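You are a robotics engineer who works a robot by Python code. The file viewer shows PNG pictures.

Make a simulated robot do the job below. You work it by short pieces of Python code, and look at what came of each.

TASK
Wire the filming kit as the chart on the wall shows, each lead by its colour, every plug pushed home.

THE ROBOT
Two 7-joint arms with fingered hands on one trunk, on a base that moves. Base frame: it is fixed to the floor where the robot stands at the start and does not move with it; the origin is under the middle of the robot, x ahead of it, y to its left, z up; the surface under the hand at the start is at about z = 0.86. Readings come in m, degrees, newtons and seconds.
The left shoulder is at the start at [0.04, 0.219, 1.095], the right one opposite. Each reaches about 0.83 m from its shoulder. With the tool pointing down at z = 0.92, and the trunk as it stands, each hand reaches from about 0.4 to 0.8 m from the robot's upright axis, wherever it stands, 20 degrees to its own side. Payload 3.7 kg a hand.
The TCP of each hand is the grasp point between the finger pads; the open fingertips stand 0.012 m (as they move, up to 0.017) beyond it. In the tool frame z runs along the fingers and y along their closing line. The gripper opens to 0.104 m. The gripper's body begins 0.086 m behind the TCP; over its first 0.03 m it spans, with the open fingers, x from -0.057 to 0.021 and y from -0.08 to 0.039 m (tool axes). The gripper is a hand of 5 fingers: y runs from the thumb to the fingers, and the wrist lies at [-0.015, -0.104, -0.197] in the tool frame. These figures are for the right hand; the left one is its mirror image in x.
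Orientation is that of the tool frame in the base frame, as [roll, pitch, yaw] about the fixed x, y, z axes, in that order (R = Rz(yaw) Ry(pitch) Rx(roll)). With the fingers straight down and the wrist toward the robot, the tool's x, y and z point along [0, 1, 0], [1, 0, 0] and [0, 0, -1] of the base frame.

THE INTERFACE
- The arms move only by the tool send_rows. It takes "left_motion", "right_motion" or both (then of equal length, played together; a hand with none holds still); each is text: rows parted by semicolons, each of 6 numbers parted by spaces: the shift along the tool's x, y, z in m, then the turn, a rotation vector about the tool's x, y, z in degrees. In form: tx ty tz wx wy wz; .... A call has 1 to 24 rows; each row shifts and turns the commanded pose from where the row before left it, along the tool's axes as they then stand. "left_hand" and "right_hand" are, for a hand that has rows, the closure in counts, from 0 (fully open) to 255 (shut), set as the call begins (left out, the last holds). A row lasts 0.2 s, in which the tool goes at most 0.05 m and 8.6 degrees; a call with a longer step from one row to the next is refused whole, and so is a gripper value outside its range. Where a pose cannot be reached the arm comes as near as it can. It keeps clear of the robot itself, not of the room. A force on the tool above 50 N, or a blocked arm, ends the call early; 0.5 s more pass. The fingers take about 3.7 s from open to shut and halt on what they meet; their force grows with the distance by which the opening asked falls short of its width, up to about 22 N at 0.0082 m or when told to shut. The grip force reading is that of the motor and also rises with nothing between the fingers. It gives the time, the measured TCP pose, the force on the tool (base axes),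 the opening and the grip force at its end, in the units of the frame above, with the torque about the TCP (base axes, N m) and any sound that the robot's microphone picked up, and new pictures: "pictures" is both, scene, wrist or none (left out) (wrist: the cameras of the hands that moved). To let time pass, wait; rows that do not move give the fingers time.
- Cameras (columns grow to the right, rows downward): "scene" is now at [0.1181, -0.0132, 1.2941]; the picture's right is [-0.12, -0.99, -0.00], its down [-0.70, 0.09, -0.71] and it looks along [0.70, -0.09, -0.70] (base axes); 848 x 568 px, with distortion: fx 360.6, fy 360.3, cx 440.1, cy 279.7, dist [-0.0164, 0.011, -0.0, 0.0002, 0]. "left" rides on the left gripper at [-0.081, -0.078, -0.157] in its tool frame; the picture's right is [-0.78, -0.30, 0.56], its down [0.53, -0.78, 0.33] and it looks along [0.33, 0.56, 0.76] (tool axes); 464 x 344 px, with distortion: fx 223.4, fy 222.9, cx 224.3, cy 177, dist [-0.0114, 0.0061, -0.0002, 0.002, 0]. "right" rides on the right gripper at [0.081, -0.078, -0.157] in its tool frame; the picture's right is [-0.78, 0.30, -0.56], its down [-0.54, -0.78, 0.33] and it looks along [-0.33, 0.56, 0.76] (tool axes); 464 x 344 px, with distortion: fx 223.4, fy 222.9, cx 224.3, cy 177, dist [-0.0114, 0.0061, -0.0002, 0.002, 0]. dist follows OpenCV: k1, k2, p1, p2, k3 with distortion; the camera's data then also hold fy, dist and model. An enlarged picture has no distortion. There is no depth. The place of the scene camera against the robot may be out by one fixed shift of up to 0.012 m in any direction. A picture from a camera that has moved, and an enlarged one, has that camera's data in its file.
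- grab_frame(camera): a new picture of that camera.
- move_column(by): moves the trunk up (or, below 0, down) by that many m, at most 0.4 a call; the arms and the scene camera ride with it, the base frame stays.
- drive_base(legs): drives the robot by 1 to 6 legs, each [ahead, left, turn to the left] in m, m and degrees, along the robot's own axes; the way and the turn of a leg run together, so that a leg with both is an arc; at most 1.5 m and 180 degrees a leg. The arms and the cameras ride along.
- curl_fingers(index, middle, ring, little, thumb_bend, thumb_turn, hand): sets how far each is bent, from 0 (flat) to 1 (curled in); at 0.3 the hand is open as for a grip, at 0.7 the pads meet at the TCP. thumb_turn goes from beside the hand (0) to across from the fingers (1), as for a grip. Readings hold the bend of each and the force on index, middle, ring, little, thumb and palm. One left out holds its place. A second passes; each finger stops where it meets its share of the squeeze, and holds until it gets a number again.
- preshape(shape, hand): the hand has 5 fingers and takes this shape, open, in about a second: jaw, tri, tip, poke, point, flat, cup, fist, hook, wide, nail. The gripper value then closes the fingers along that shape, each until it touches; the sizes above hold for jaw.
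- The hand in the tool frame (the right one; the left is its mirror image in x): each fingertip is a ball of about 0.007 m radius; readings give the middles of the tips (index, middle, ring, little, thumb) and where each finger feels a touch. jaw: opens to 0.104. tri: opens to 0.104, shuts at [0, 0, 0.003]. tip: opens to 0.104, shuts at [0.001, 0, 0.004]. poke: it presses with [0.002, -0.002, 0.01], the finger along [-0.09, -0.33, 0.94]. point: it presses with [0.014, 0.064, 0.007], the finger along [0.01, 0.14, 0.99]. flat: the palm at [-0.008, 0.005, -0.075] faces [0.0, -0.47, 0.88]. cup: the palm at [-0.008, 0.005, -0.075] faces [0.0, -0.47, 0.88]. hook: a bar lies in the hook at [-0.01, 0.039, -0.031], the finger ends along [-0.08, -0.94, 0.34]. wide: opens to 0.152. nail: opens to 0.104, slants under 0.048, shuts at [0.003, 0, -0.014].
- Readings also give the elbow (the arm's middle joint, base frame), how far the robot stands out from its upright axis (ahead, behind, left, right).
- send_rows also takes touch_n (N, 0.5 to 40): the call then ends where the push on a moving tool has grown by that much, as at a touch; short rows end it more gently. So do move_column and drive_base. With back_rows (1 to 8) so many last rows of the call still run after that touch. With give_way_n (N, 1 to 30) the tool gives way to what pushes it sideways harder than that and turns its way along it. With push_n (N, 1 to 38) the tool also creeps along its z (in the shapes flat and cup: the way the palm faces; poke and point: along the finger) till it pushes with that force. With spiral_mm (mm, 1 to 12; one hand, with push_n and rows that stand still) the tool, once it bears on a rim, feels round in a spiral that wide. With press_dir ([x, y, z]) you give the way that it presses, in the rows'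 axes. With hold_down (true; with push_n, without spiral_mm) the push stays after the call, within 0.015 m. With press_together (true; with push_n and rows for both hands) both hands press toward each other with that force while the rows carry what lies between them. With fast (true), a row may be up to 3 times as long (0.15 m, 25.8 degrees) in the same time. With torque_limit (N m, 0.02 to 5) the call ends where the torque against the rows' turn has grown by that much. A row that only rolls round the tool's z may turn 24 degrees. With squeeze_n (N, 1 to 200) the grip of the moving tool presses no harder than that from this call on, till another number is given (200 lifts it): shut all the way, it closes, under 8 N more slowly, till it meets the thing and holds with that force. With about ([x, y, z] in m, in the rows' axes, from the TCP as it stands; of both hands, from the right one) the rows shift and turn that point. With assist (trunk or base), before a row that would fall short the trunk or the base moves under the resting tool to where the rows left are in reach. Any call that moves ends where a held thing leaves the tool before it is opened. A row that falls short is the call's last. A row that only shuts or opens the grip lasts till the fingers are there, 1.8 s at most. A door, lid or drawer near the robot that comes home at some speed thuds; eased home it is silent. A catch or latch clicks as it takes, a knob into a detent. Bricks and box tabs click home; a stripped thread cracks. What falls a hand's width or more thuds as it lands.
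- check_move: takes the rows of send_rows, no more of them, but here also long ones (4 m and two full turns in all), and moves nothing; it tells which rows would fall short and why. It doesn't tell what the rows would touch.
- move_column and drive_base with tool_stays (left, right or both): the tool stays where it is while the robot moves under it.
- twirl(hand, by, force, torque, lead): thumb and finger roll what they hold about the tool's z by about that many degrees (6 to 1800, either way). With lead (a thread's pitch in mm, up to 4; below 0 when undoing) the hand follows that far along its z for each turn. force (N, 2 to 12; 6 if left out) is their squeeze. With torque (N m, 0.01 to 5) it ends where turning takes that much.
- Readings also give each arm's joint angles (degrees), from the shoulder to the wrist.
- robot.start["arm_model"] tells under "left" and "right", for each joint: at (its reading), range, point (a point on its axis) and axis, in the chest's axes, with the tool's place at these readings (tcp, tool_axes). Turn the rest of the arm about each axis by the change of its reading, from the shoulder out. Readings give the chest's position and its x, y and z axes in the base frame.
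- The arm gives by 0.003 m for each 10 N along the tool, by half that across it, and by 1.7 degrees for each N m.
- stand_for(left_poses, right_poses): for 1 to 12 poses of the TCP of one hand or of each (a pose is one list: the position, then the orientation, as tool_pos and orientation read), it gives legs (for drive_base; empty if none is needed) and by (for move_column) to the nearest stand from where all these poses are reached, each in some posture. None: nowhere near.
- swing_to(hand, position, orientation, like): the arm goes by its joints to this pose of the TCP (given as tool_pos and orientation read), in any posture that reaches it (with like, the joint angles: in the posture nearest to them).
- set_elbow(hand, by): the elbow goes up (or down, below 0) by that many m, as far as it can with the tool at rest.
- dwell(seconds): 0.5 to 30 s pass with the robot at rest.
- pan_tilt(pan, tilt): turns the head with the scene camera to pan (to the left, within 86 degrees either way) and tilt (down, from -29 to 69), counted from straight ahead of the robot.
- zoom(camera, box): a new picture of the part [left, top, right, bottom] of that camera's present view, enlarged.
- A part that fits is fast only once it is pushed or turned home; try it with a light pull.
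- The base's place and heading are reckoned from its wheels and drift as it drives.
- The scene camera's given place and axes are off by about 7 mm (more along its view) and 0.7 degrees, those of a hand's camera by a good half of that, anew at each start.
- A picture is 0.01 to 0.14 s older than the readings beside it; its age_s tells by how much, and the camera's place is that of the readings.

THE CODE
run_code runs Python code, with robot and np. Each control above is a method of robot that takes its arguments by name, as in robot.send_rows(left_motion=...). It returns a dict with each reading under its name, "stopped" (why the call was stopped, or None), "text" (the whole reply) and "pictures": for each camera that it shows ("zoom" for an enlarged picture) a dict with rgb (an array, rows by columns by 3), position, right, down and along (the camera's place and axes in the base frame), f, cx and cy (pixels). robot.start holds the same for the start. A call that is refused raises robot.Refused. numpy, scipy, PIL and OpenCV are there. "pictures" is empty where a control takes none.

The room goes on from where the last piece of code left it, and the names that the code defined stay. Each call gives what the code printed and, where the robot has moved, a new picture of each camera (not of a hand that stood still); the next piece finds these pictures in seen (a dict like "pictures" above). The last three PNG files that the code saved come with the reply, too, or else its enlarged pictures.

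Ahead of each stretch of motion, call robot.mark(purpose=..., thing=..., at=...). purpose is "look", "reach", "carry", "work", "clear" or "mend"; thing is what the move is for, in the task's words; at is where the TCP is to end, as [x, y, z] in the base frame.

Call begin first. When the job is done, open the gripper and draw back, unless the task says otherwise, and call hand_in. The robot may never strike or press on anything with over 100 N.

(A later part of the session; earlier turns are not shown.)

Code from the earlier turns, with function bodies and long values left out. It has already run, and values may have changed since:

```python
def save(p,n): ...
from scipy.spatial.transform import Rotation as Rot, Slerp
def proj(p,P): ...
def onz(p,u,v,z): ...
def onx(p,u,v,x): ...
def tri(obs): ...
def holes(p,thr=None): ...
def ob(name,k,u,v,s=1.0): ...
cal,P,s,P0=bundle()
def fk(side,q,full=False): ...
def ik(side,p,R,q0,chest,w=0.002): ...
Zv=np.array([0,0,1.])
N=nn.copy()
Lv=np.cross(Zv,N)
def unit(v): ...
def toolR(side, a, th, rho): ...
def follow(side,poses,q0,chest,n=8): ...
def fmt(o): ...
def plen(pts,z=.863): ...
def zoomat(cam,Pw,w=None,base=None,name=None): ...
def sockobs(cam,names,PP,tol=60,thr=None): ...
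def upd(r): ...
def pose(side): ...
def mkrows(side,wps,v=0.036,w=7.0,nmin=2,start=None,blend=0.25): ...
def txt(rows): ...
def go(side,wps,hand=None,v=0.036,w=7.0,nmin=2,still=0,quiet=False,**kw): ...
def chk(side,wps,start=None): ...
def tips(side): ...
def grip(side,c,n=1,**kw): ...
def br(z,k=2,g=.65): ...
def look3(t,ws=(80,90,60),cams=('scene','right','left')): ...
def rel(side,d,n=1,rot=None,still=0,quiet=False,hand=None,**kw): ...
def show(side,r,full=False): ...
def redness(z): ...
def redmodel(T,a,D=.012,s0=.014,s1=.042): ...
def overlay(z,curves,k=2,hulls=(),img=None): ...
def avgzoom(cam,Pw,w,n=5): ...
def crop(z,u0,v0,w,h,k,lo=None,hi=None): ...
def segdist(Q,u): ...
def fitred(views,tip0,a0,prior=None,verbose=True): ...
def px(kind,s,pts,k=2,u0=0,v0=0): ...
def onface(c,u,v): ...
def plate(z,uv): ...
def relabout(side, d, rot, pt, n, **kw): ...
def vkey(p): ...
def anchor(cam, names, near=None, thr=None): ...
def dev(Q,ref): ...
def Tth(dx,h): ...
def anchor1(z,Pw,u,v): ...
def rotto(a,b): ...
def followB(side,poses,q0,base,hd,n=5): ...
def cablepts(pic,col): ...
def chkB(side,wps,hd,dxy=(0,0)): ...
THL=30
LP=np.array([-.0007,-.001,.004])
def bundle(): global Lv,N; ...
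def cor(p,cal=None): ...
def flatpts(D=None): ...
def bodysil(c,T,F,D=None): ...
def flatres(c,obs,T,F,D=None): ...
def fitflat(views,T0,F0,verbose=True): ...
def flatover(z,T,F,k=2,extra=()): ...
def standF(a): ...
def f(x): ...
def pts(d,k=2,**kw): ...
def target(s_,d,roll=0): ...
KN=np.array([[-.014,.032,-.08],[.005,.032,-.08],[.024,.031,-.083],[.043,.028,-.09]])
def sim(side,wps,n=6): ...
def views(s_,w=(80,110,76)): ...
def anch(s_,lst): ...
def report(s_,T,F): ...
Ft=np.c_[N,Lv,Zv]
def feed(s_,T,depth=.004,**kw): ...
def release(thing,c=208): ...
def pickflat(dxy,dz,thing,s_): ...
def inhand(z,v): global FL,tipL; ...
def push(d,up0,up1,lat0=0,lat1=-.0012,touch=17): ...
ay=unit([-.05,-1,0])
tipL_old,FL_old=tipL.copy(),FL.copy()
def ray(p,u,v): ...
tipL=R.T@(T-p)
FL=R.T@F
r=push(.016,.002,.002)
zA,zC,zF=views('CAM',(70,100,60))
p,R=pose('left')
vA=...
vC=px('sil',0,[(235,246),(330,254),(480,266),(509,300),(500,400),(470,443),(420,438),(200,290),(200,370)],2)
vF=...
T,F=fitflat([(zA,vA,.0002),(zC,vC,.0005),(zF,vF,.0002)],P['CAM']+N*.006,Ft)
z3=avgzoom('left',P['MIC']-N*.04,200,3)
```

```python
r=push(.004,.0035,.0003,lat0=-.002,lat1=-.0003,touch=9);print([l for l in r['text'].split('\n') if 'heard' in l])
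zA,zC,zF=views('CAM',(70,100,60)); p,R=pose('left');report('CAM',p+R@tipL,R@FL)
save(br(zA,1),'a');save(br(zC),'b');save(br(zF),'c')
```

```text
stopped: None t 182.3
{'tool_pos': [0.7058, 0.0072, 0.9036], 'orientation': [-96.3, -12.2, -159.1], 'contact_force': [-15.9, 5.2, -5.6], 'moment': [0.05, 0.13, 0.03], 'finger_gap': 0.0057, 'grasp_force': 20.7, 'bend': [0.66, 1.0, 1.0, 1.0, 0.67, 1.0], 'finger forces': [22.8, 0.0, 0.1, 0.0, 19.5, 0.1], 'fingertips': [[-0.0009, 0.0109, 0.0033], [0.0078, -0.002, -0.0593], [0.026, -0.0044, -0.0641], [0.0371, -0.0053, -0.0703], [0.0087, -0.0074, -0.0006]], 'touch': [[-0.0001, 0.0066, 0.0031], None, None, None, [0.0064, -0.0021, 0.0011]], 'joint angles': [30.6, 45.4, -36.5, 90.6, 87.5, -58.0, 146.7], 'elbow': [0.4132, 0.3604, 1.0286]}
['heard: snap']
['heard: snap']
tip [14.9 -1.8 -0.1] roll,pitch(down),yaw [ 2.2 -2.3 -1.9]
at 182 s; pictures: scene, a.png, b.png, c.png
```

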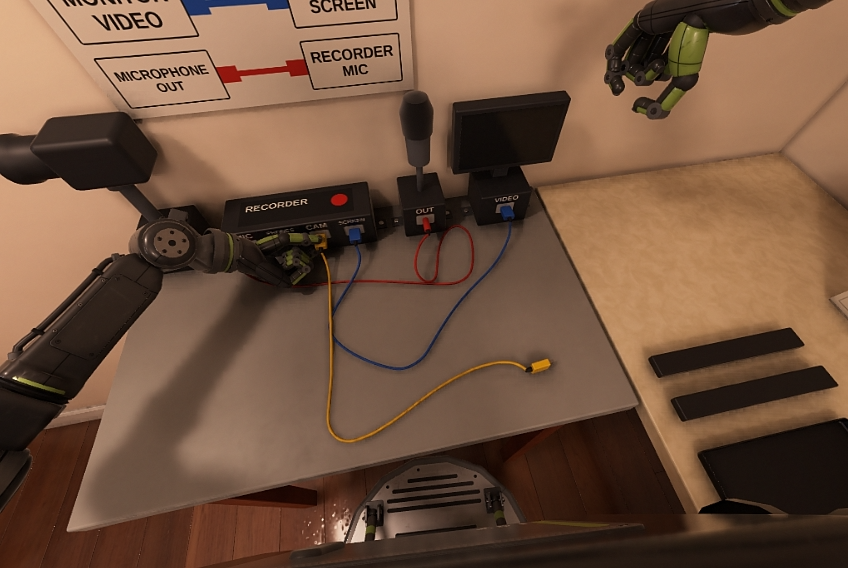

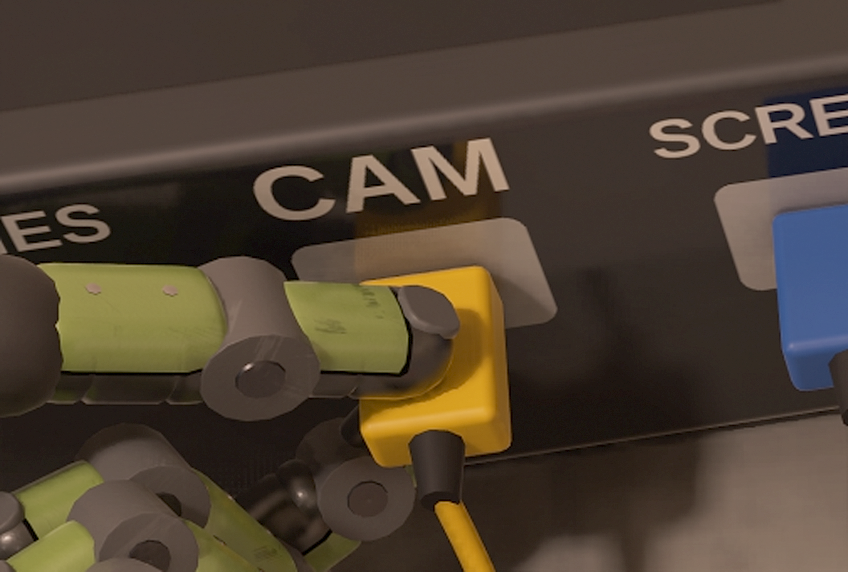

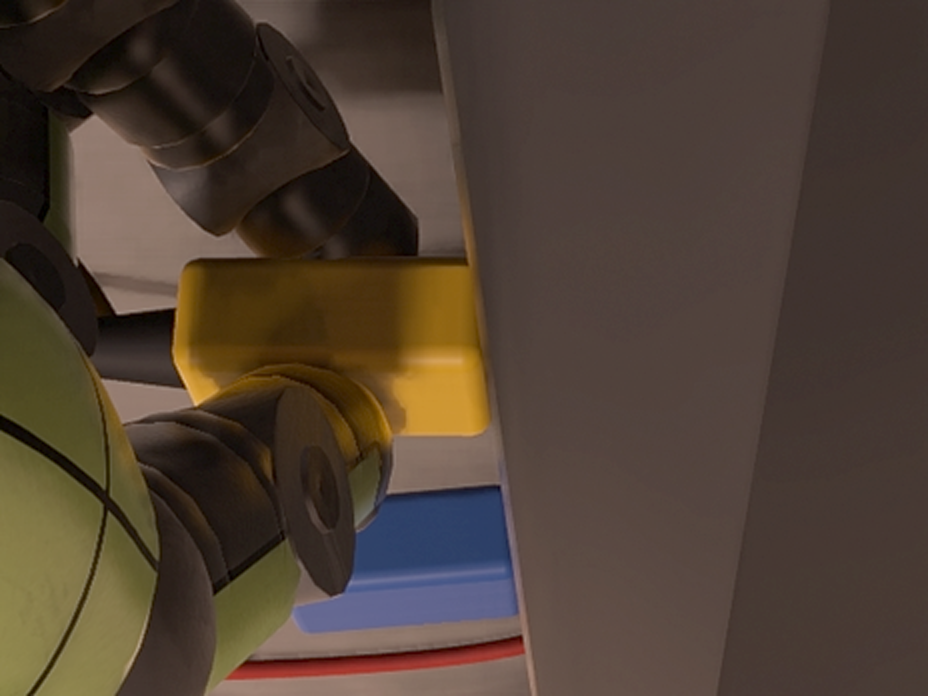

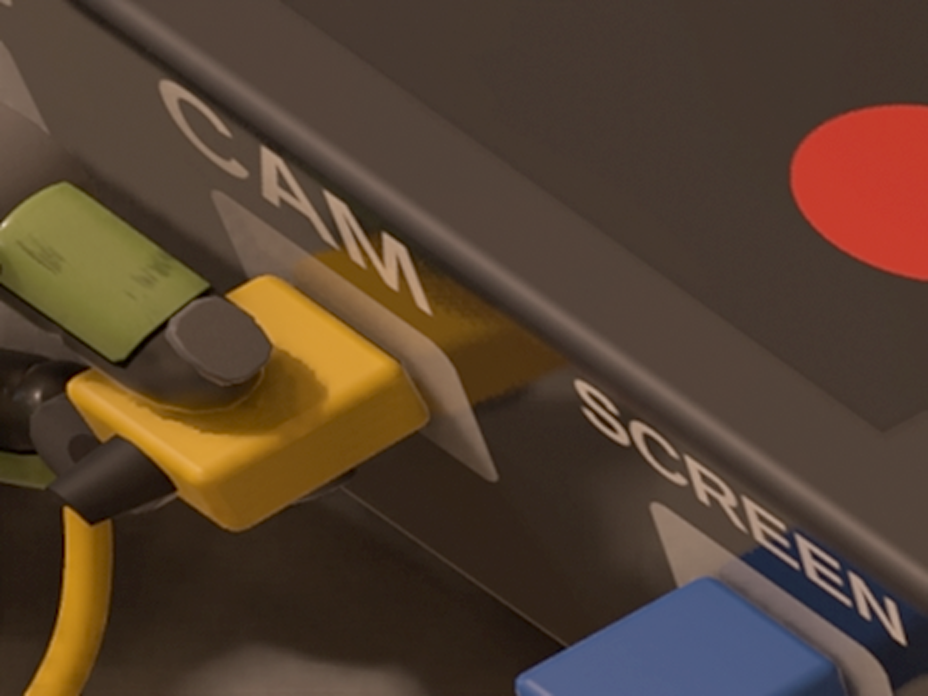

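```python
r=rel('left',-N*.015-Zv*.0055+Lv*.003,5,still=2,squeeze_n=5);print([l for l in r['text'].split('\n') if 'heard' in l]);f=np.array(r['left_contact_force']);print(f@N,f@Lv,f[2])
zA,zC,zF=views('CAM',(70,100,60)); p,R=pose('left');report('CAM',p+R@tipL,R@FL)
save(br(zC),'b');save(br(zF),'c')
```

```text
stopped: None t 184.1
{'tool_pos': [0.7007, 0.0088, 0.9046], 'orientation': [-95.4, -11.4, -158.8], 'contact_force': [1.3, -0.5, 0.2], 'mean force': [1.94, -1.08, -0.19], 'moment': [0.02, -0.04, -0.01], 'finger_gap': 0.0041, 'grasp_force': 4.7, 'bend': [0.67, 1.0, 1.0, 1.0, 0.67, 1.0], 'finger forces': [5.9, 0.0, 0.1, 0.0, 6.0, 0.0], 'fingertips': [[-0.0003, 0.0092, 0.0039], [0.0082, -0.0022, -0.0578], [0.0244, -0.0041, -0.0642], [0.0357, -0.0058, -0.0702], [0.0031, -0.0114, 0.004]], 'touch': [[-0.0014, 0.0034, 0.0041], None, None, None, [0.0013, -0.0058, 0.0033]], 'joint angles': [29.0, 47.2, -37.0, 93.3, 87.5, -55.0, 147.3], 'elbow': [0.4089, 0.368, 1.03]}
[]
1.3604003016889215 -0.29884949249528886 0.2
tip [ 9.6 -0.7  1.5] roll,pitch(down),yaw [ 1.8 -3.4 -1.4]
at 184 s; pictures: scene, left, b.png, c.png
```

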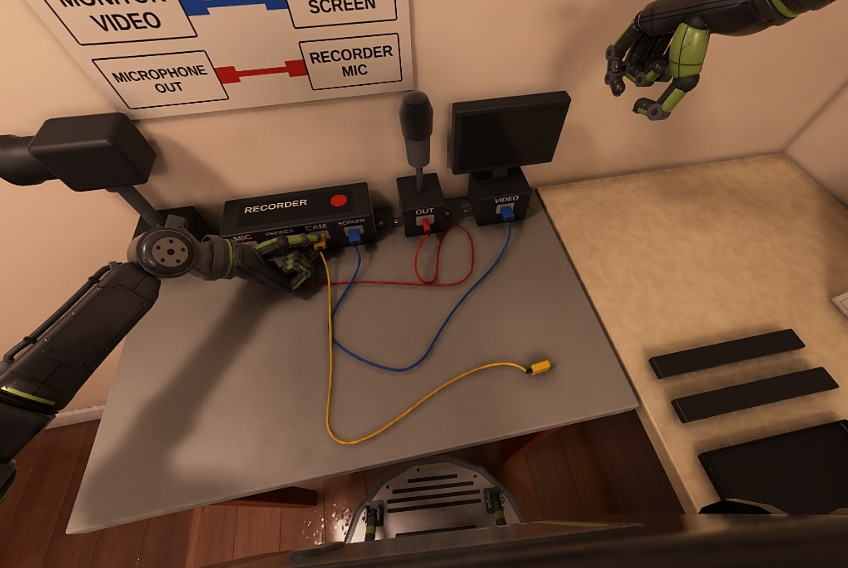

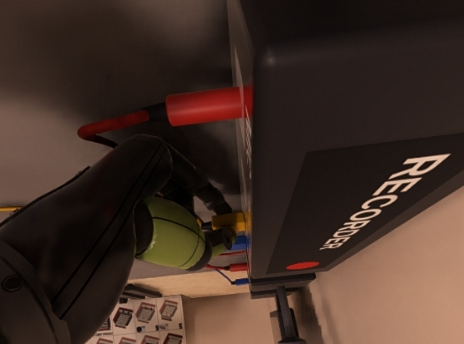

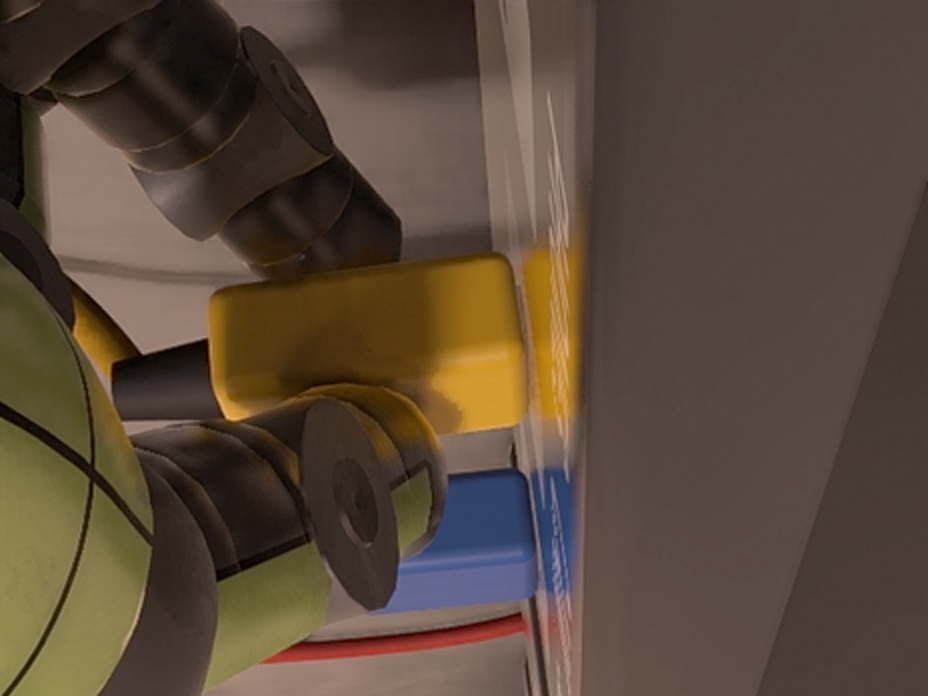

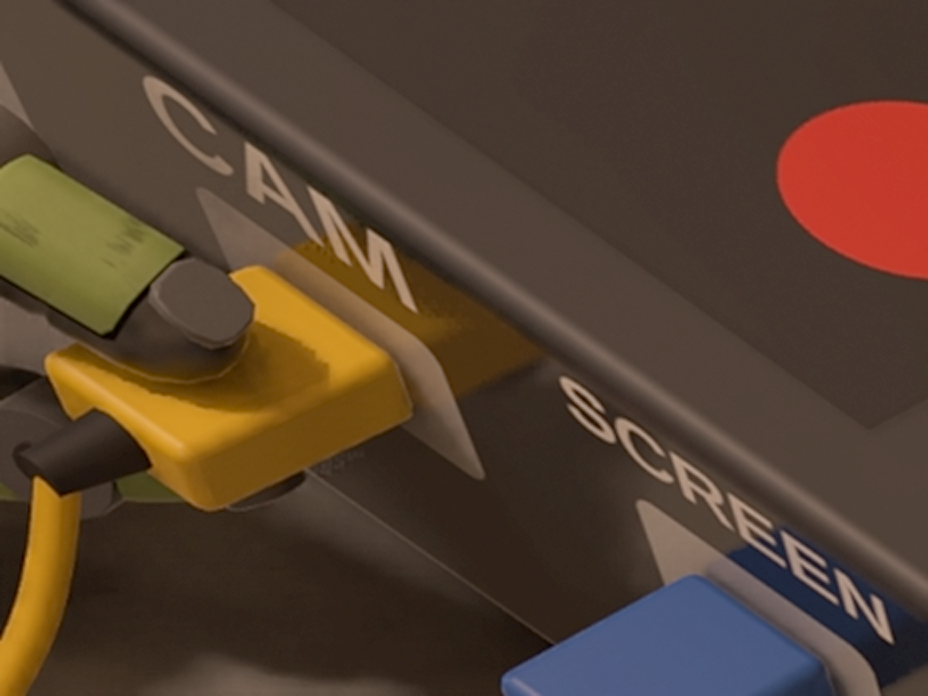

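```python
release('yellow plug in the recorder CAM socket')
Ty=P['y2b']+ay*.0468
zA=avgzoom('scene',Ty-ay*.025,70,2);save(br(zA,1),'a');save(flatover(zA,Ty,standF(ay),1),'b')
z1=avgzoom('scene',P['cOUT']+Zv*.06+Lv*.03,280,2);save(br(z1,1),'c')
```

```text
None [-0.5, 0.7, 0.5] [0.0, 0.1, 0.1, 0.1, 0.0, 0.0]
at 187 s; pictures: scene, left, a.png, b.png, c.png
```

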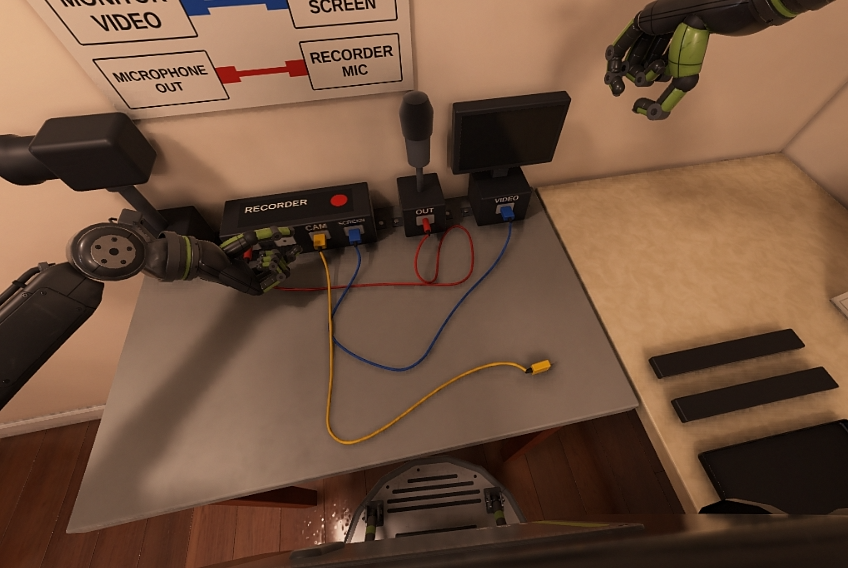

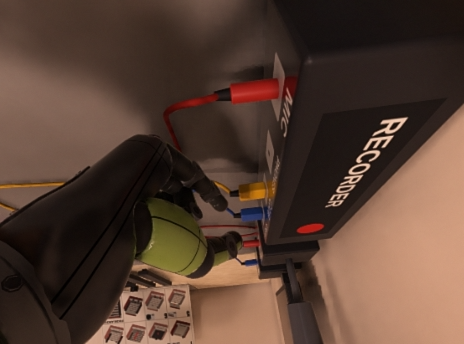

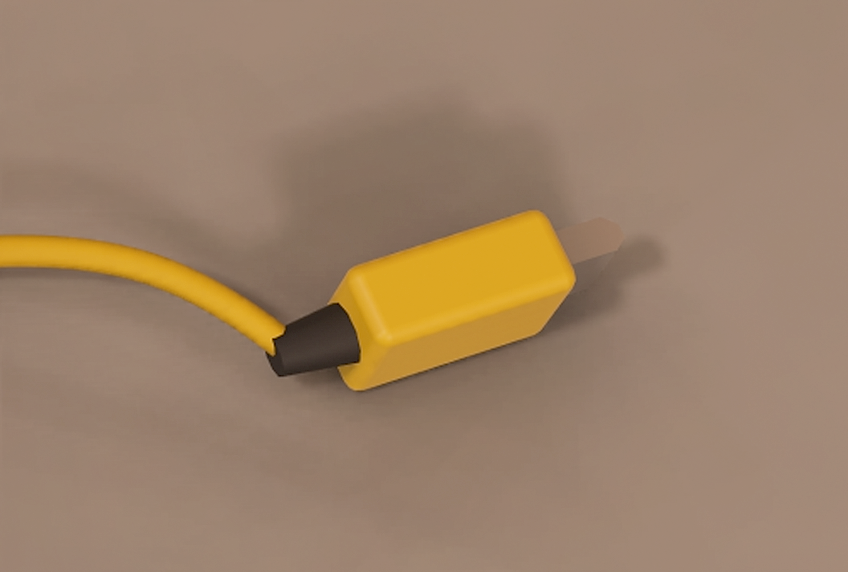

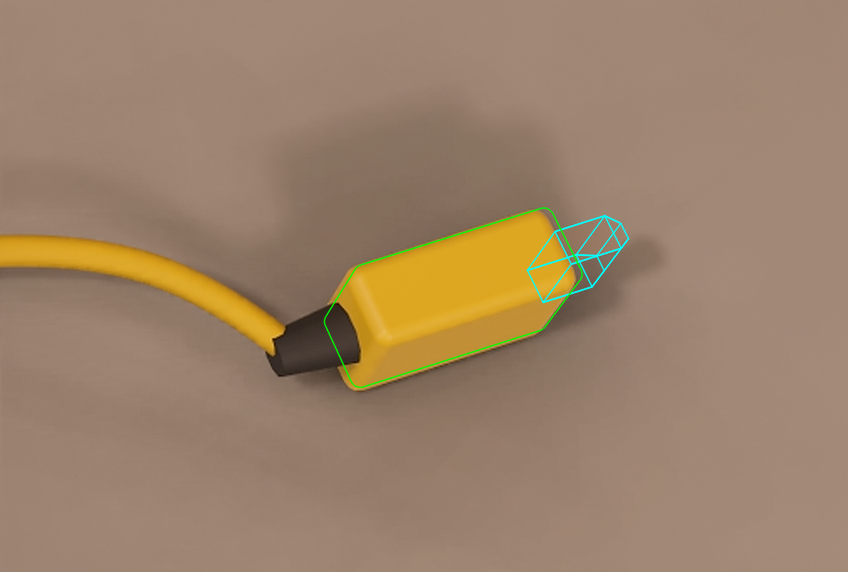

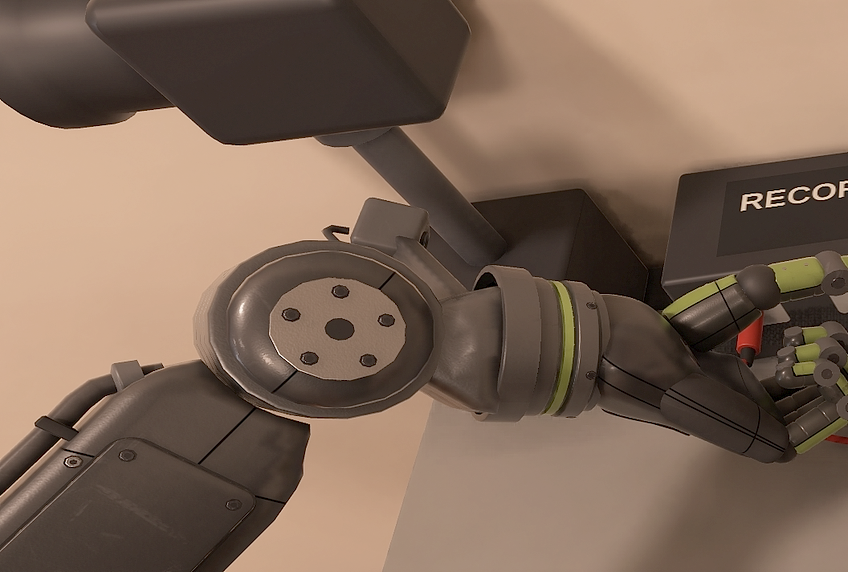

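```python
Ty=P['y2b']+ay*.0463+[-.0001,0,0]
Rl=toolR('left',ay,THL,-6);gb=Ty-ay*.0265+Zv*.0018+[.0002,0,0]
p,R=pose('left');print(p)
sl=Slerp([0,1],Rot.from_matrix([R,Rl]))
wps=[(p+[-.08,-.03,.018],sl(.17).as_matrix()),(gb-Rl@LP+Zv*.06+[.03,.012,0],Rl),(gb-Rl@LP+Zv*.023,Rl)]
chk('left',wps+[(gb-Rl@LP,Rl)]);sim('left',wps,4)
tl,fl=tipL,FL
for tipL,FL in ((tipL_old,FL_old),(tl,fl)):
    pt,Rt=target('cOUT',-.015)
    w2=[(gb-Rl@LP+Zv*.04,Rl),(np.array([.53,-.02,.975]),Slerp([0,1],Rot.from_matrix([Rl,Rt]))(.45).as_matrix()),(pt-N*.02+Zv*.035,Rt),(pt,Rt),target('cOUT',.02)]
    chk('left',wps+w2);sim('left',wps+w2,2)
    pt,Rt=target('cOUT',.015);print('cam',dev(pt+Rt@[-.081,-.078,-.157],'cOUT'),'wrist',dev(pt+Rt@[.015,-.104,-.197],'cOUT'))
```

```text
[0.6778 0.0408 0.9489]
every row is in reach
left fingertips at the last pose, as now bent (base frame): [[0.39, -0.263, 0.873], [0.367, -0.229, 0.911], [0.365, -0.21, 0.91], [0.364, -0.197, 0.909], [0.355, -0.261, 0.87]]
[24, 60, -36, 123, 74, -57, 156] e0.0 r0.0 w0.0 elb[0.38 0.42 1.08]
[55, -2, -97, 119, 4, -105, 126] e0.0 r0.0 w0.0 elb[0.48 0.09 1.04]
[51, -6, -102, 113, -1, -104, 130] e0.0 r0.0 w0.0 elb[0.46 0.07 1.02]
every row is in reach
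left fingertips at the last pose, as now bent (base frame): [[0.752, 0.259, 0.886], [0.728, 0.303, 0.912], [0.709, 0.305, 0.916], [0.696, 0.306, 0.919], [0.754, 0.257, 0.921]]
[24, 60, -35, 123, 74, -57, 156] e0.0 r0.0 w0.0 elb[0.38 0.42 1.07]
[56, -2, -97, 119, 4, -105, 127] e0.0 r0.0 w0.0 elb[0.48 0.09 1.04]
[51, -6, -103, 113, -1, -104, 130] e0.0 r0.0 w0.0 elb[0.46 0.07 1.02]
[52, -6, -101, 115, 1, -107, 129] e0.0 r0.0 w0.0 elb[0.45 0.06 1.03]
[47, 61, -67, 142, 37, -66, 149] e0.0 r0.0 w0.0 elb[0.43 0.41 1.11]
[36, 83, -59, 81, 142, -52, 94] e0.0 r0.0 w0.0 elb[0.35 0.47 1.18]
[36, 76, -60, 73, 140, -54, 91] e0.0 r0.0 w0.0 elb[0.37 0.46 1.15]
[42, 69, -60, 63, 135, -58, 93] e0.0 r0.0 w0.0 elb[0.4  0.44 1.13]
cam [-13.4 175.5  87.8] wrist [-114.6  161.7  120.3]
every row is in reach
left fingertips at the last pose, as now bent (base frame): [[0.749, 0.259, 0.887], [0.729, 0.304, 0.914], [0.712, 0.306, 0.922], [0.7, 0.307, 0.928], [0.758, 0.26, 0.921]]
[24, 60, -35, 123, 74, -57, 156] e0.0 r0.0 w0.0 elb[0.38 0.42 1.07]
[56, -2, -97, 119, 4, -105, 127] e0.0 r0.0 w0.0 elb[0.48 0.09 1.04]
[51, -6, -103, 113, -1, -104, 130] e0.0 r0.0 w0.0 elb[0.46 0.07 1.02]
[52, -6, -101, 115, 1, -107, 129] e0.0 r0.0 w0.0 elb[0.45 0.06 1.03]
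[45, 60, -61, 140, 46, -68, 147] e0.0 r0.0 w0.0 elb[0.43 0.41 1.1 ]
[32, 78, -50, 74, 138, -66, 106] e0.0 r0.0 w0.0 elb[0.36 0.47 1.16]
[35, 71, -51, 65, 134, -68, 103] e0.0 r0.0 w0.0 elb[0.39 0.44 1.13]
[42, 63, -52, 54, 129, -73, 104] e0.0 r0.0 w0.0 elb[0.41 0.43 1.11]
cam [ -2.3 185.8  67.3] wrist [-94.1 173.7 121.3]
at 187 s; pictures: scene
```

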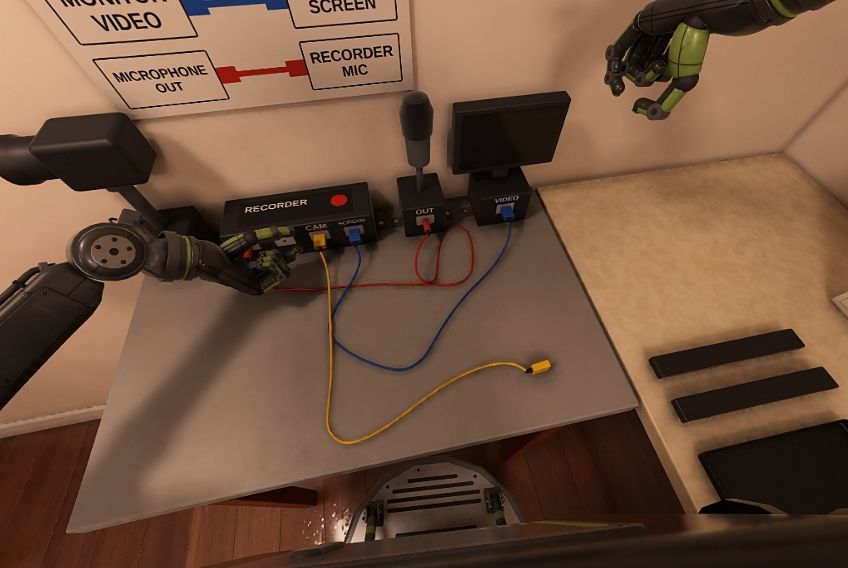

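```python
print([j['range'] for j in robot.start['arm_model']['left']['joints']] if 'joints' in robot.start['arm_model']['left'] else robot.start['arm_model']['left'])
def sub(wps,n=4,start=None):
    p,R=start or pose('left');o=[]
    for a,b in wps:
        s=Slerp([0,1],Rot.from_matrix([R,b]))
        o+=[(p+(a-p)*(i+1)/n,s((i+1)/n).as_matrix()) for i in range(n)];p,R=a,b
    return o
sim('left',sub(wps[:2],5),2)
print()
wpsB=[(p+[-.05,-.035,.022],sl(.15).as_matrix())]+wps[1:]
sim('left',sub(wpsB[:2],5),2)
```

```text
{'at': [88.71, 20.37, -41.9, 88.86, 49.27, -115.36, 43.28], 'range': [[-66.0, 170.0], [-23.0, 147.0], [-147.0, 147.0], [2.0, 144.0], [-164.0, 164.0], [-115.0, 115.0], [-172.0, 172.0]], 'point': [[0.0376, 0.1517, 0.0005], [0.0376, 0.2202, 0.0005], [0.1268, 0.2534, -0.0014], [0.3398, 0.3181, 0.0091], [0.3834, 0.2674, 0.0777], [0.4364, 0.1443, 0.225], [0.4696, 0.1443, 0.1811]], 'axis': [[0.0, -1.0, 0.001], [0.0204, 0.001, 0.9998], [-0.9373, -0.3481, 0.0194], [0.2455, -0.6985, -0.6722], [-0.2661, 0.6182, -0.7396], [-0.5462, -0.7289, -0.4128], [-0.6037, 0.001, 0.7972]], 'slides': [False, False, False, False, False, False, False], 'tcp': [0.5413, 0.1291, 0.028], 'tool_axes': [[-0.0004, 1.0, -0.0016], [1.0, 0.0005, 0.0024], [0.0024, -0.0016, -1.0]]}
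[25, 57, -33, 107, 88, -56, 152] e0.0 r0.0 w0.0 elb[0.39 0.41 1.06]
[25, 58, -33, 111, 85, -56, 153] e0.0 r0.0 w0.0 elb[0.39 0.41 1.07]
[24, 59, -34, 115, 81, -56, 153] e0.0 r0.0 w0.0 elb[0.38 0.42 1.07]
[24, 59, -34, 119, 78, -57, 154] e0.0 r0.0 w0.0 elb[0.38 0.42 1.07]
[24, 60, -35, 123, 74, -58, 155] e0.0 r0.0 w0.0 elb[0.38 0.42 1.07]
[29, 51, -44, 130, 53, -68, 154] e0.0 r0.0 w0.0 elb[0.4  0.39 1.04]
[36, 39, -56, 134, 35, -80, 150] e0.0 r0.0 w0.0 elb[0.44 0.33 1.02]
[42, 26, -71, 133, 19, -92, 142] e0.0 r0.0 w0.0 elb[0.46 0.25 1.01]
[48, 13, -85, 128, 8, -101, 134] e0.0 r0.0 w0.0 elb[0.47 0.17 1.01]
[53, -2, -95, 119, 2, -106, 124] e0.0 r0.0 w0.0 elb[0.47 0.09 1.03]

[27, 56, -33, 105, 89, -57, 152] e0.0 r0.0 w0.0 elb[0.4  0.41 1.06]
[27, 57, -34, 108, 86, -57, 152] e0.0 r0.0 w0.0 elb[0.4  0.41 1.06]
[27, 57, -35, 111, 83, -57, 153] e0.0 r0.0 w0.0 elb[0.4  0.41 1.07]
[28, 57, -36, 114, 80, -58, 153] e0.0 r0.0 w0.0 elb[0.4  0.41 1.07]
[29, 57, -36, 117, 77, -59, 154] e0.0 r0.0 w0.0 elb[0.4  0.41 1.07]
[33, 50, -45, 125, 57, -67, 153] e0.0 r0.0 w0.0 elb[0.42 0.37 1.05]
[38, 40, -57, 131, 38, -78, 150] e0.0 r0.0 w0.0 elb[0.44 0.33 1.03]
[44, 27, -71, 132, 21, -90, 143] e0.0 r0.0 w0.0 elb[0.46 0.26 1.02]
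[49, 13, -84, 127, 9, -100, 134] e0.0 r0.0 w0.0 elb[0.47 0.17 1.01]
[53, -2, -96, 119, 2, -106, 124] e0.0 r0.0 w0.0 elb[0.47 0.09 1.03]
at 187 s; pictures: none, as the robot has not moved
```

```python
robot.mark(purpose='reach',thing='yellow lead, second plug',at=(gb-Rl@LP).tolist())
r=go('left',wpsB)
zC=avgzoom('left',gb+[0,0,.01],120,2);save(flatover(zC,Ty,standF(ay),2,[t+.001*np.eye(3) for t in tips('left')[[0,4]]]),'b')
zF=avgzoom('right',gb+[0,0,.01],76,2);save(flatover(zF,Ty,standF(ay),2,[t+.001*np.eye(3) for t in tips('left')[[0,4]]]),'c')
print(tips('left')[[0,4]],tips('left')[[0,4]].mean(0),gb)
```

```text
stopped: None t 192.4
{'tool_pos': [0.3735, -0.2606, 0.8965], 'orientation': [172.9, 29.7, 83.4], 'contact_force': [-0.2, -0.5, -0.8], 'moment': [0.03, 0.0, -0.01], 'finger_gap': 0.0195, 'grasp_force': 0.0, 'bend': [0.61, 0.93, 0.95, 0.96, 0.62, 1.0], 'finger forces': [0.0, 0.0, 0.1, 0.0, 0.0, 0.0], 'fingertips': [[0.0003, 0.0176, 0.0042], [0.0083, -0.0037, -0.0482], [0.0245, -0.0071, -0.0563], [0.0368, -0.0083, -0.0621], [0.0006, -0.0178, 0.0031]], 'joint angles': [45.5, -4.2, -99.1, 114.3, -6.1, -104.3, 123.7], 'elbow': [0.4377, 0.0844, 0.9931]}
[[ 0.3913 -0.2634  0.8946]
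 [ 0.3561 -0.2607  0.8916]] [ 0.3737 -0.262   0.8931] [ 0.3716 -0.2638  0.8719]
at 192 s; pictures: scene, left, b.png, c.png
```

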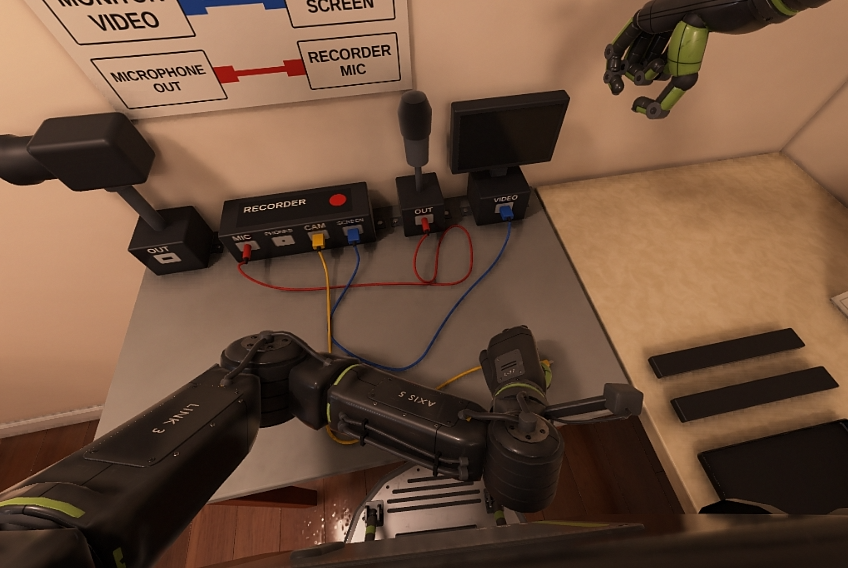

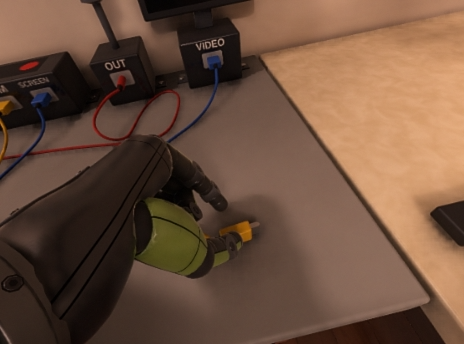

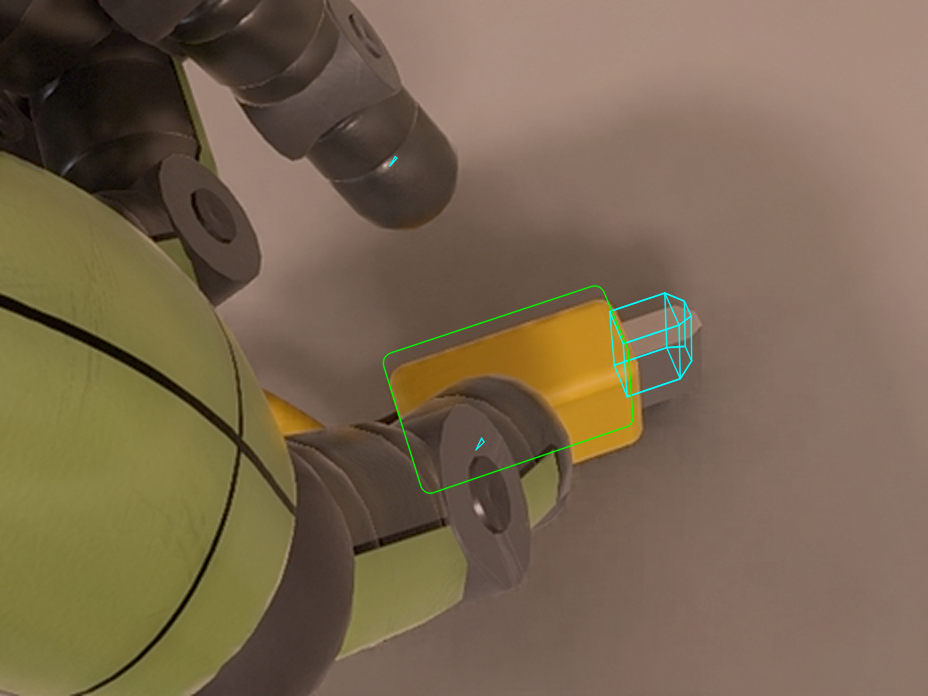

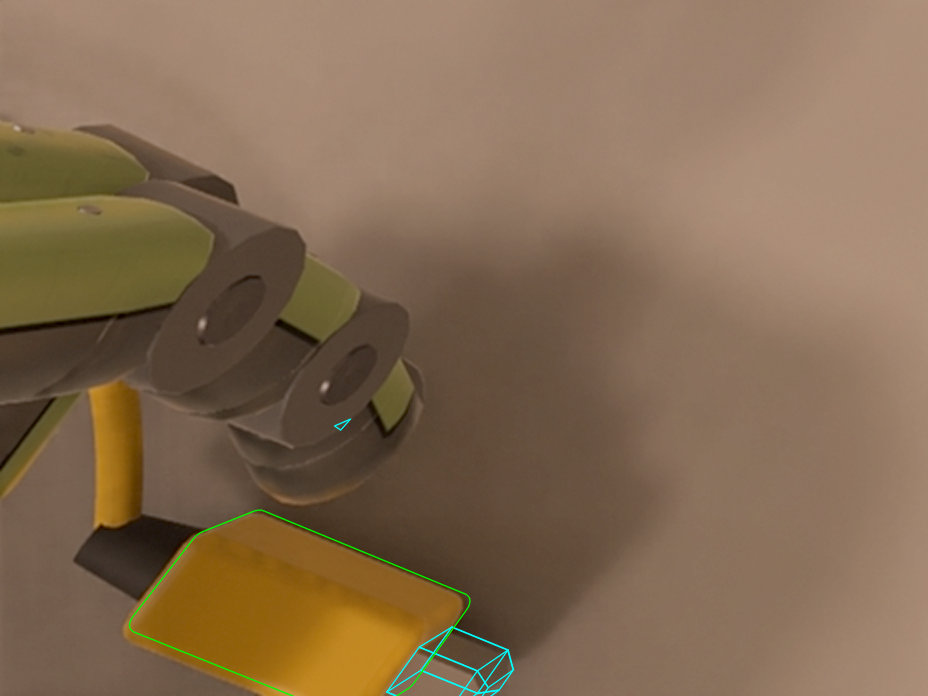

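```python
r=pickflat([-.003,-.0014],-.0209,'yellow lead, plug to camera OUT','cOUT')
p,R=pose('left')
zC=avgzoom('left',p+R@LP+ay*.006,78,4);save(br(zC),'b')
zF=avgzoom('right',p+R@LP+ay*.006,76,4);save(br(zF),'c')
z1=avgzoom('scene',P['cOUT'],90,2);save(br(z1,1),'a')
```

```text
None [0.0, 0.1, 0.0, 0.0, 0.0, 0.0] [ 0.3704 -0.2629  0.8724]
stopped: None t 195.3
{'tool_pos': [0.3702, -0.2613, 0.8753], 'orientation': [172.9, 29.7, 83.3], 'contact_force': [0.9, -0.3, 0.1], 'mean force': [0.0, -0.07, 0.05], 'moment': [0.0, -0.01, -0.02], 'finger_gap': 0.0062, 'grasp_force': 11.6, 'bend': [0.68, 0.98, 1.0, 1.0, 0.66, 1.0], 'finger forces': [10.2, 0.1, 0.0, 0.1, 10.2, 0.0], 'fingertips': [[-0.002, 0.008, 0.0044], [0.0076, -0.0043, -0.0543], [0.0249, -0.007, -0.0622], [0.0363, -0.0073, -0.0666], [0.0004, -0.0118, 0.0026]], 'touch': [[-0.002, 0.0044, 0.0034], None, None, None, [0.0002, -0.0072, 0.0026]], 'joint angles': [36.4, -2.7, -96.1, 111.6, -14.6, -100.1, 117.3], 'elbow': [0.4052, 0.1012, 0.9634]}
stopped: None t 196.7
{'tool_pos': [0.3745, -0.261, 0.9173], 'orientation': [172.9, 29.7, 83.3], 'contact_force': [-0.2, -0.6, -0.1], 'moment': [0.01, 0.01, -0.02], 'finger_gap': 0.0063, 'grasp_force': 12.3, 'bend': [0.68, 1.0, 1.0, 1.0, 0.66, 1.0], 'finger forces': [10.7, 0.1, 0.0, 0.0, 10.7, 0.1], 'fingertips': [[-0.002, 0.008, 0.0044], [0.008, -0.0029, -0.0579], [0.025, -0.0051, -0.0655], [0.0364, -0.0056, -0.0712], [0.0004, -0.0118, 0.0026]], 'touch': [[-0.0027, 0.0037, 0.004], None, None, None, [0.0001, -0.0072, 0.0024]], 'joint angles': [35.3, -4.6, -89.9, 116.2, -14.6, -104.9, 109.6], 'elbow': [0.3993, 0.095, 0.9619]}
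at 197 s; pictures: scene, left, b.png, c.png, a.png
```

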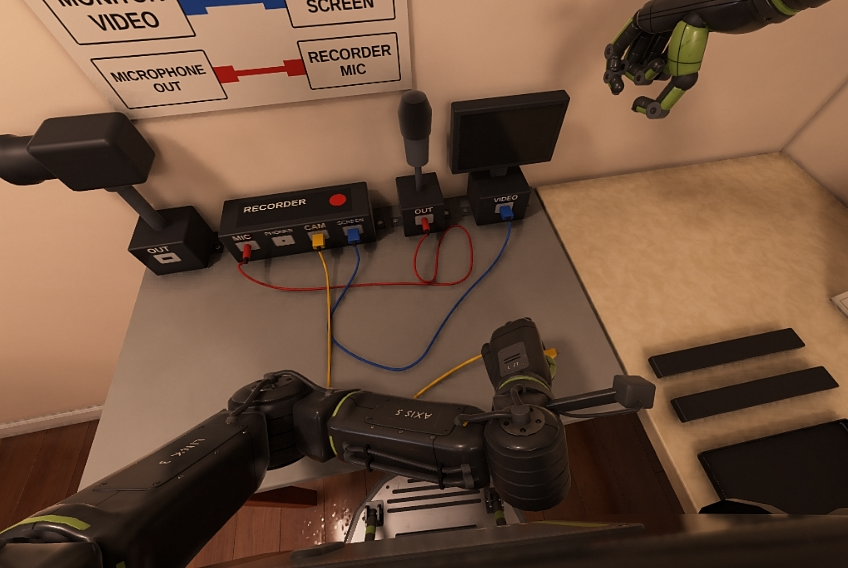

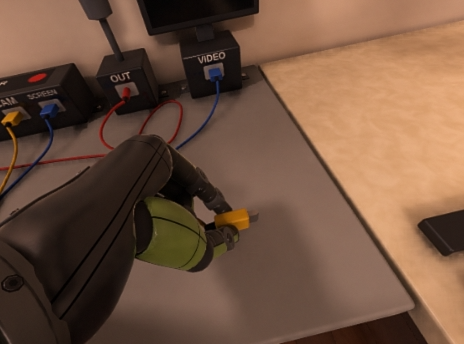

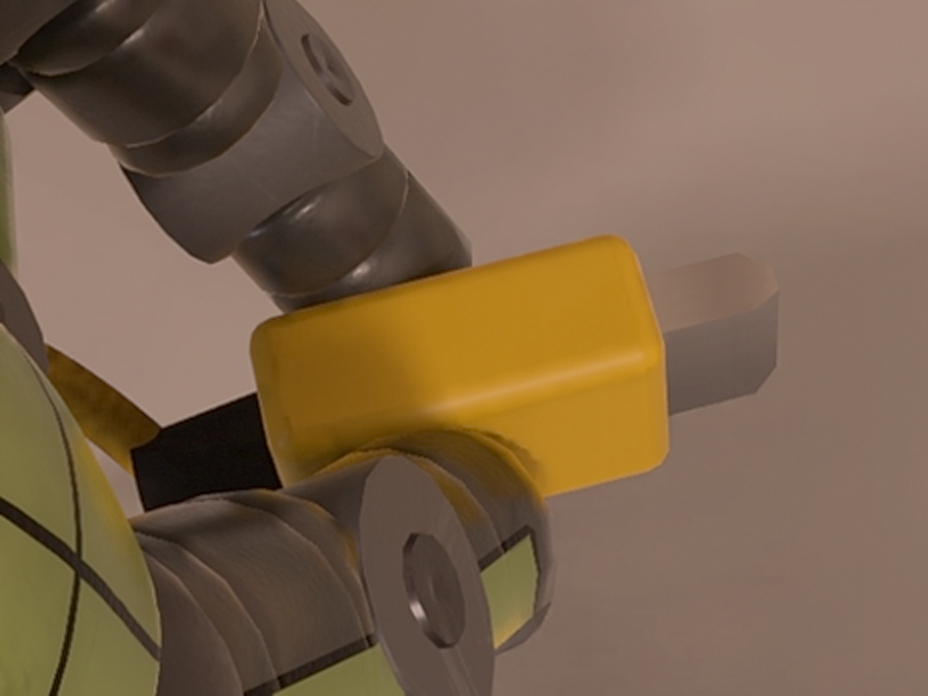

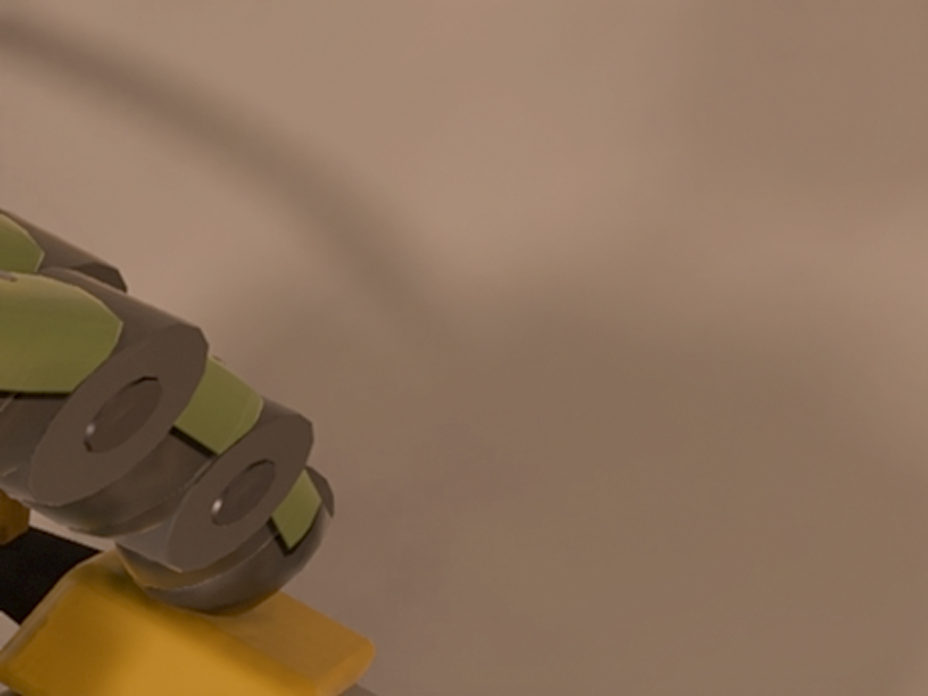

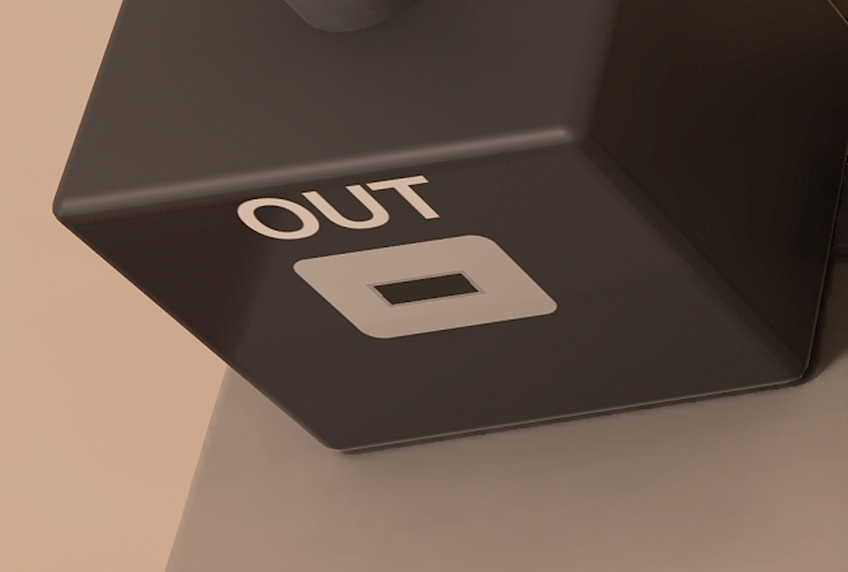

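```python
tipL,FL=tipL_old.copy(),FL_old.copy();print(tipL,'\n',FL)
vC=px('sil',0,[(275,317),(430,277),(595,237),(636,255),(656,320),(669,430),(650,471),(560,493),(272,455),(250,355)])+pts({'t+-':(771,267),'t++':(779,290),'c+-':(739,253),'c++':(757,308),'c-+':(756,393),'t-+':(776,368),'boot':(138,478)})+px('edge',('c++','r++'),[(668,332)])+px('edge',('c+-','r+-'),[(650,274)])+px('edge',('c-+','r-+'),[(675,414)])
inhand(zC,vC)
for uv,h in (([(338,451),(797,382)],.861),([(60,213),(570,137)],.94)):
    a,b=[onz(z1,u,v,h) for u,v in uv];print(dev(a,'cOUT'),dev(b,'cOUT'))
z2=avgzoom('scene',P['cOUT']+Zv*.17+Lv*.03,200,2);save(br(z2,1),'a')
pt,Rt=target('cOUT',.009);print([dev(pt+Rt@k,'cOUT') for k in KN],'cam',dev(pt+Rt@[-.081,-.078,-.157],'cOUT'))
pt,Rt=target('cOUT',-.015);p,R=pose('left');sl=Slerp([0,1],Rot.from_matrix([R,Rt]))
wps=[(np.array([.53,-.15,.965]),sl(.33).as_matrix()),(np.array([.635,.04,.985]),sl(.68).as_matrix()),(pt-N*.02+Zv*.035,Rt),(pt,Rt)]
chk('left',wps+[target('cOUT',.02)]);sim('left',sub(wps,3),2)
```

```text
[-0.0226 -0.0039  0.0174] 
 [[-0.8716 -0.4892  0.0317]
 [-0.072   0.0637 -0.9954]
 [ 0.4849 -0.8698 -0.0907]]
depth fix by fingers 0.0027343937654101757
[-0.0236 -0.0046  0.0192] 
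 [[-0.8694 -0.4917  0.0488]
 [-0.0757  0.0349 -0.9965]
 [ 0.4883 -0.8701 -0.0676]]
[ -2.4  49.5 -44.5] [ -2.3 -35.6 -44.5]
[-7.2 45.4 34.5] [ -6.2 -38.7  34.5]
[array([-50.5,  82.8, -29.4]), array([-67. ,  73.5, -28.4]), array([-85. ,  66.7, -26.3]), array([-104.7,   63.4,  -21.9])] cam [-21.5 178.9  82.2]
every row is in reach
left fingertips at the last pose, as now bent (base frame): [[0.748, 0.261, 0.892], [0.718, 0.315, 0.908], [0.7, 0.315, 0.911], [0.687, 0.316, 0.913], [0.748, 0.26, 0.912]]
[34, 5, -78, 124, -7, -101, 113] e0.0 r0.0 w0.0 elb[0.41 0.14 0.96]
[32, 14, -65, 128, 4, -96, 117] e0.0 r0.0 w0.0 elb[0.41 0.2  0.96]
[30, 20, -51, 128, 17, -92, 120] e0.0 r0.0 w0.0 elb[0.41 0.23 0.97]
[24, 29, -35, 130, 31, -87, 122] e0.0 r0.0 w0.0 elb[0.4  0.28 0.97]
[18, 36, -20, 127, 47, -83, 123] e0.0 r0.0 w0.0 elb[0.38 0.33 0.98]
[14, 41, -7, 120, 62, -80, 123] e0.0 r0.0 w0.0 elb[0.37 0.36 0.99]
[5, 45, 6, 111, 75, -79, 118] e0.0 r0.0 w0.0 elb[0.33 0.38 1.  ]
[2, 47, 14, 97, 86, -81, 114] e0.0 r0.0 w0.0 elb[0.32 0.41 1.01]
[4, 49, 17, 80, 93, -86, 111] e0.0 r0.0 w0.0 elb[0.32 0.41 1.02]
[6, 49, 14, 77, 93, -85, 109] e0.0 r0.0 w0.0 elb[0.33 0.4  1.02]
[8, 50, 11, 74, 93, -83, 107] e0.0 r0.0 w0.0 elb[0.33 0.4  1.02]
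[10, 49, 9, 71, 93, -82, 105] e0.0 r0.0 w0.0 elb[0.34 0.4  1.02]
at 197 s; pictures: scene, a.png
```

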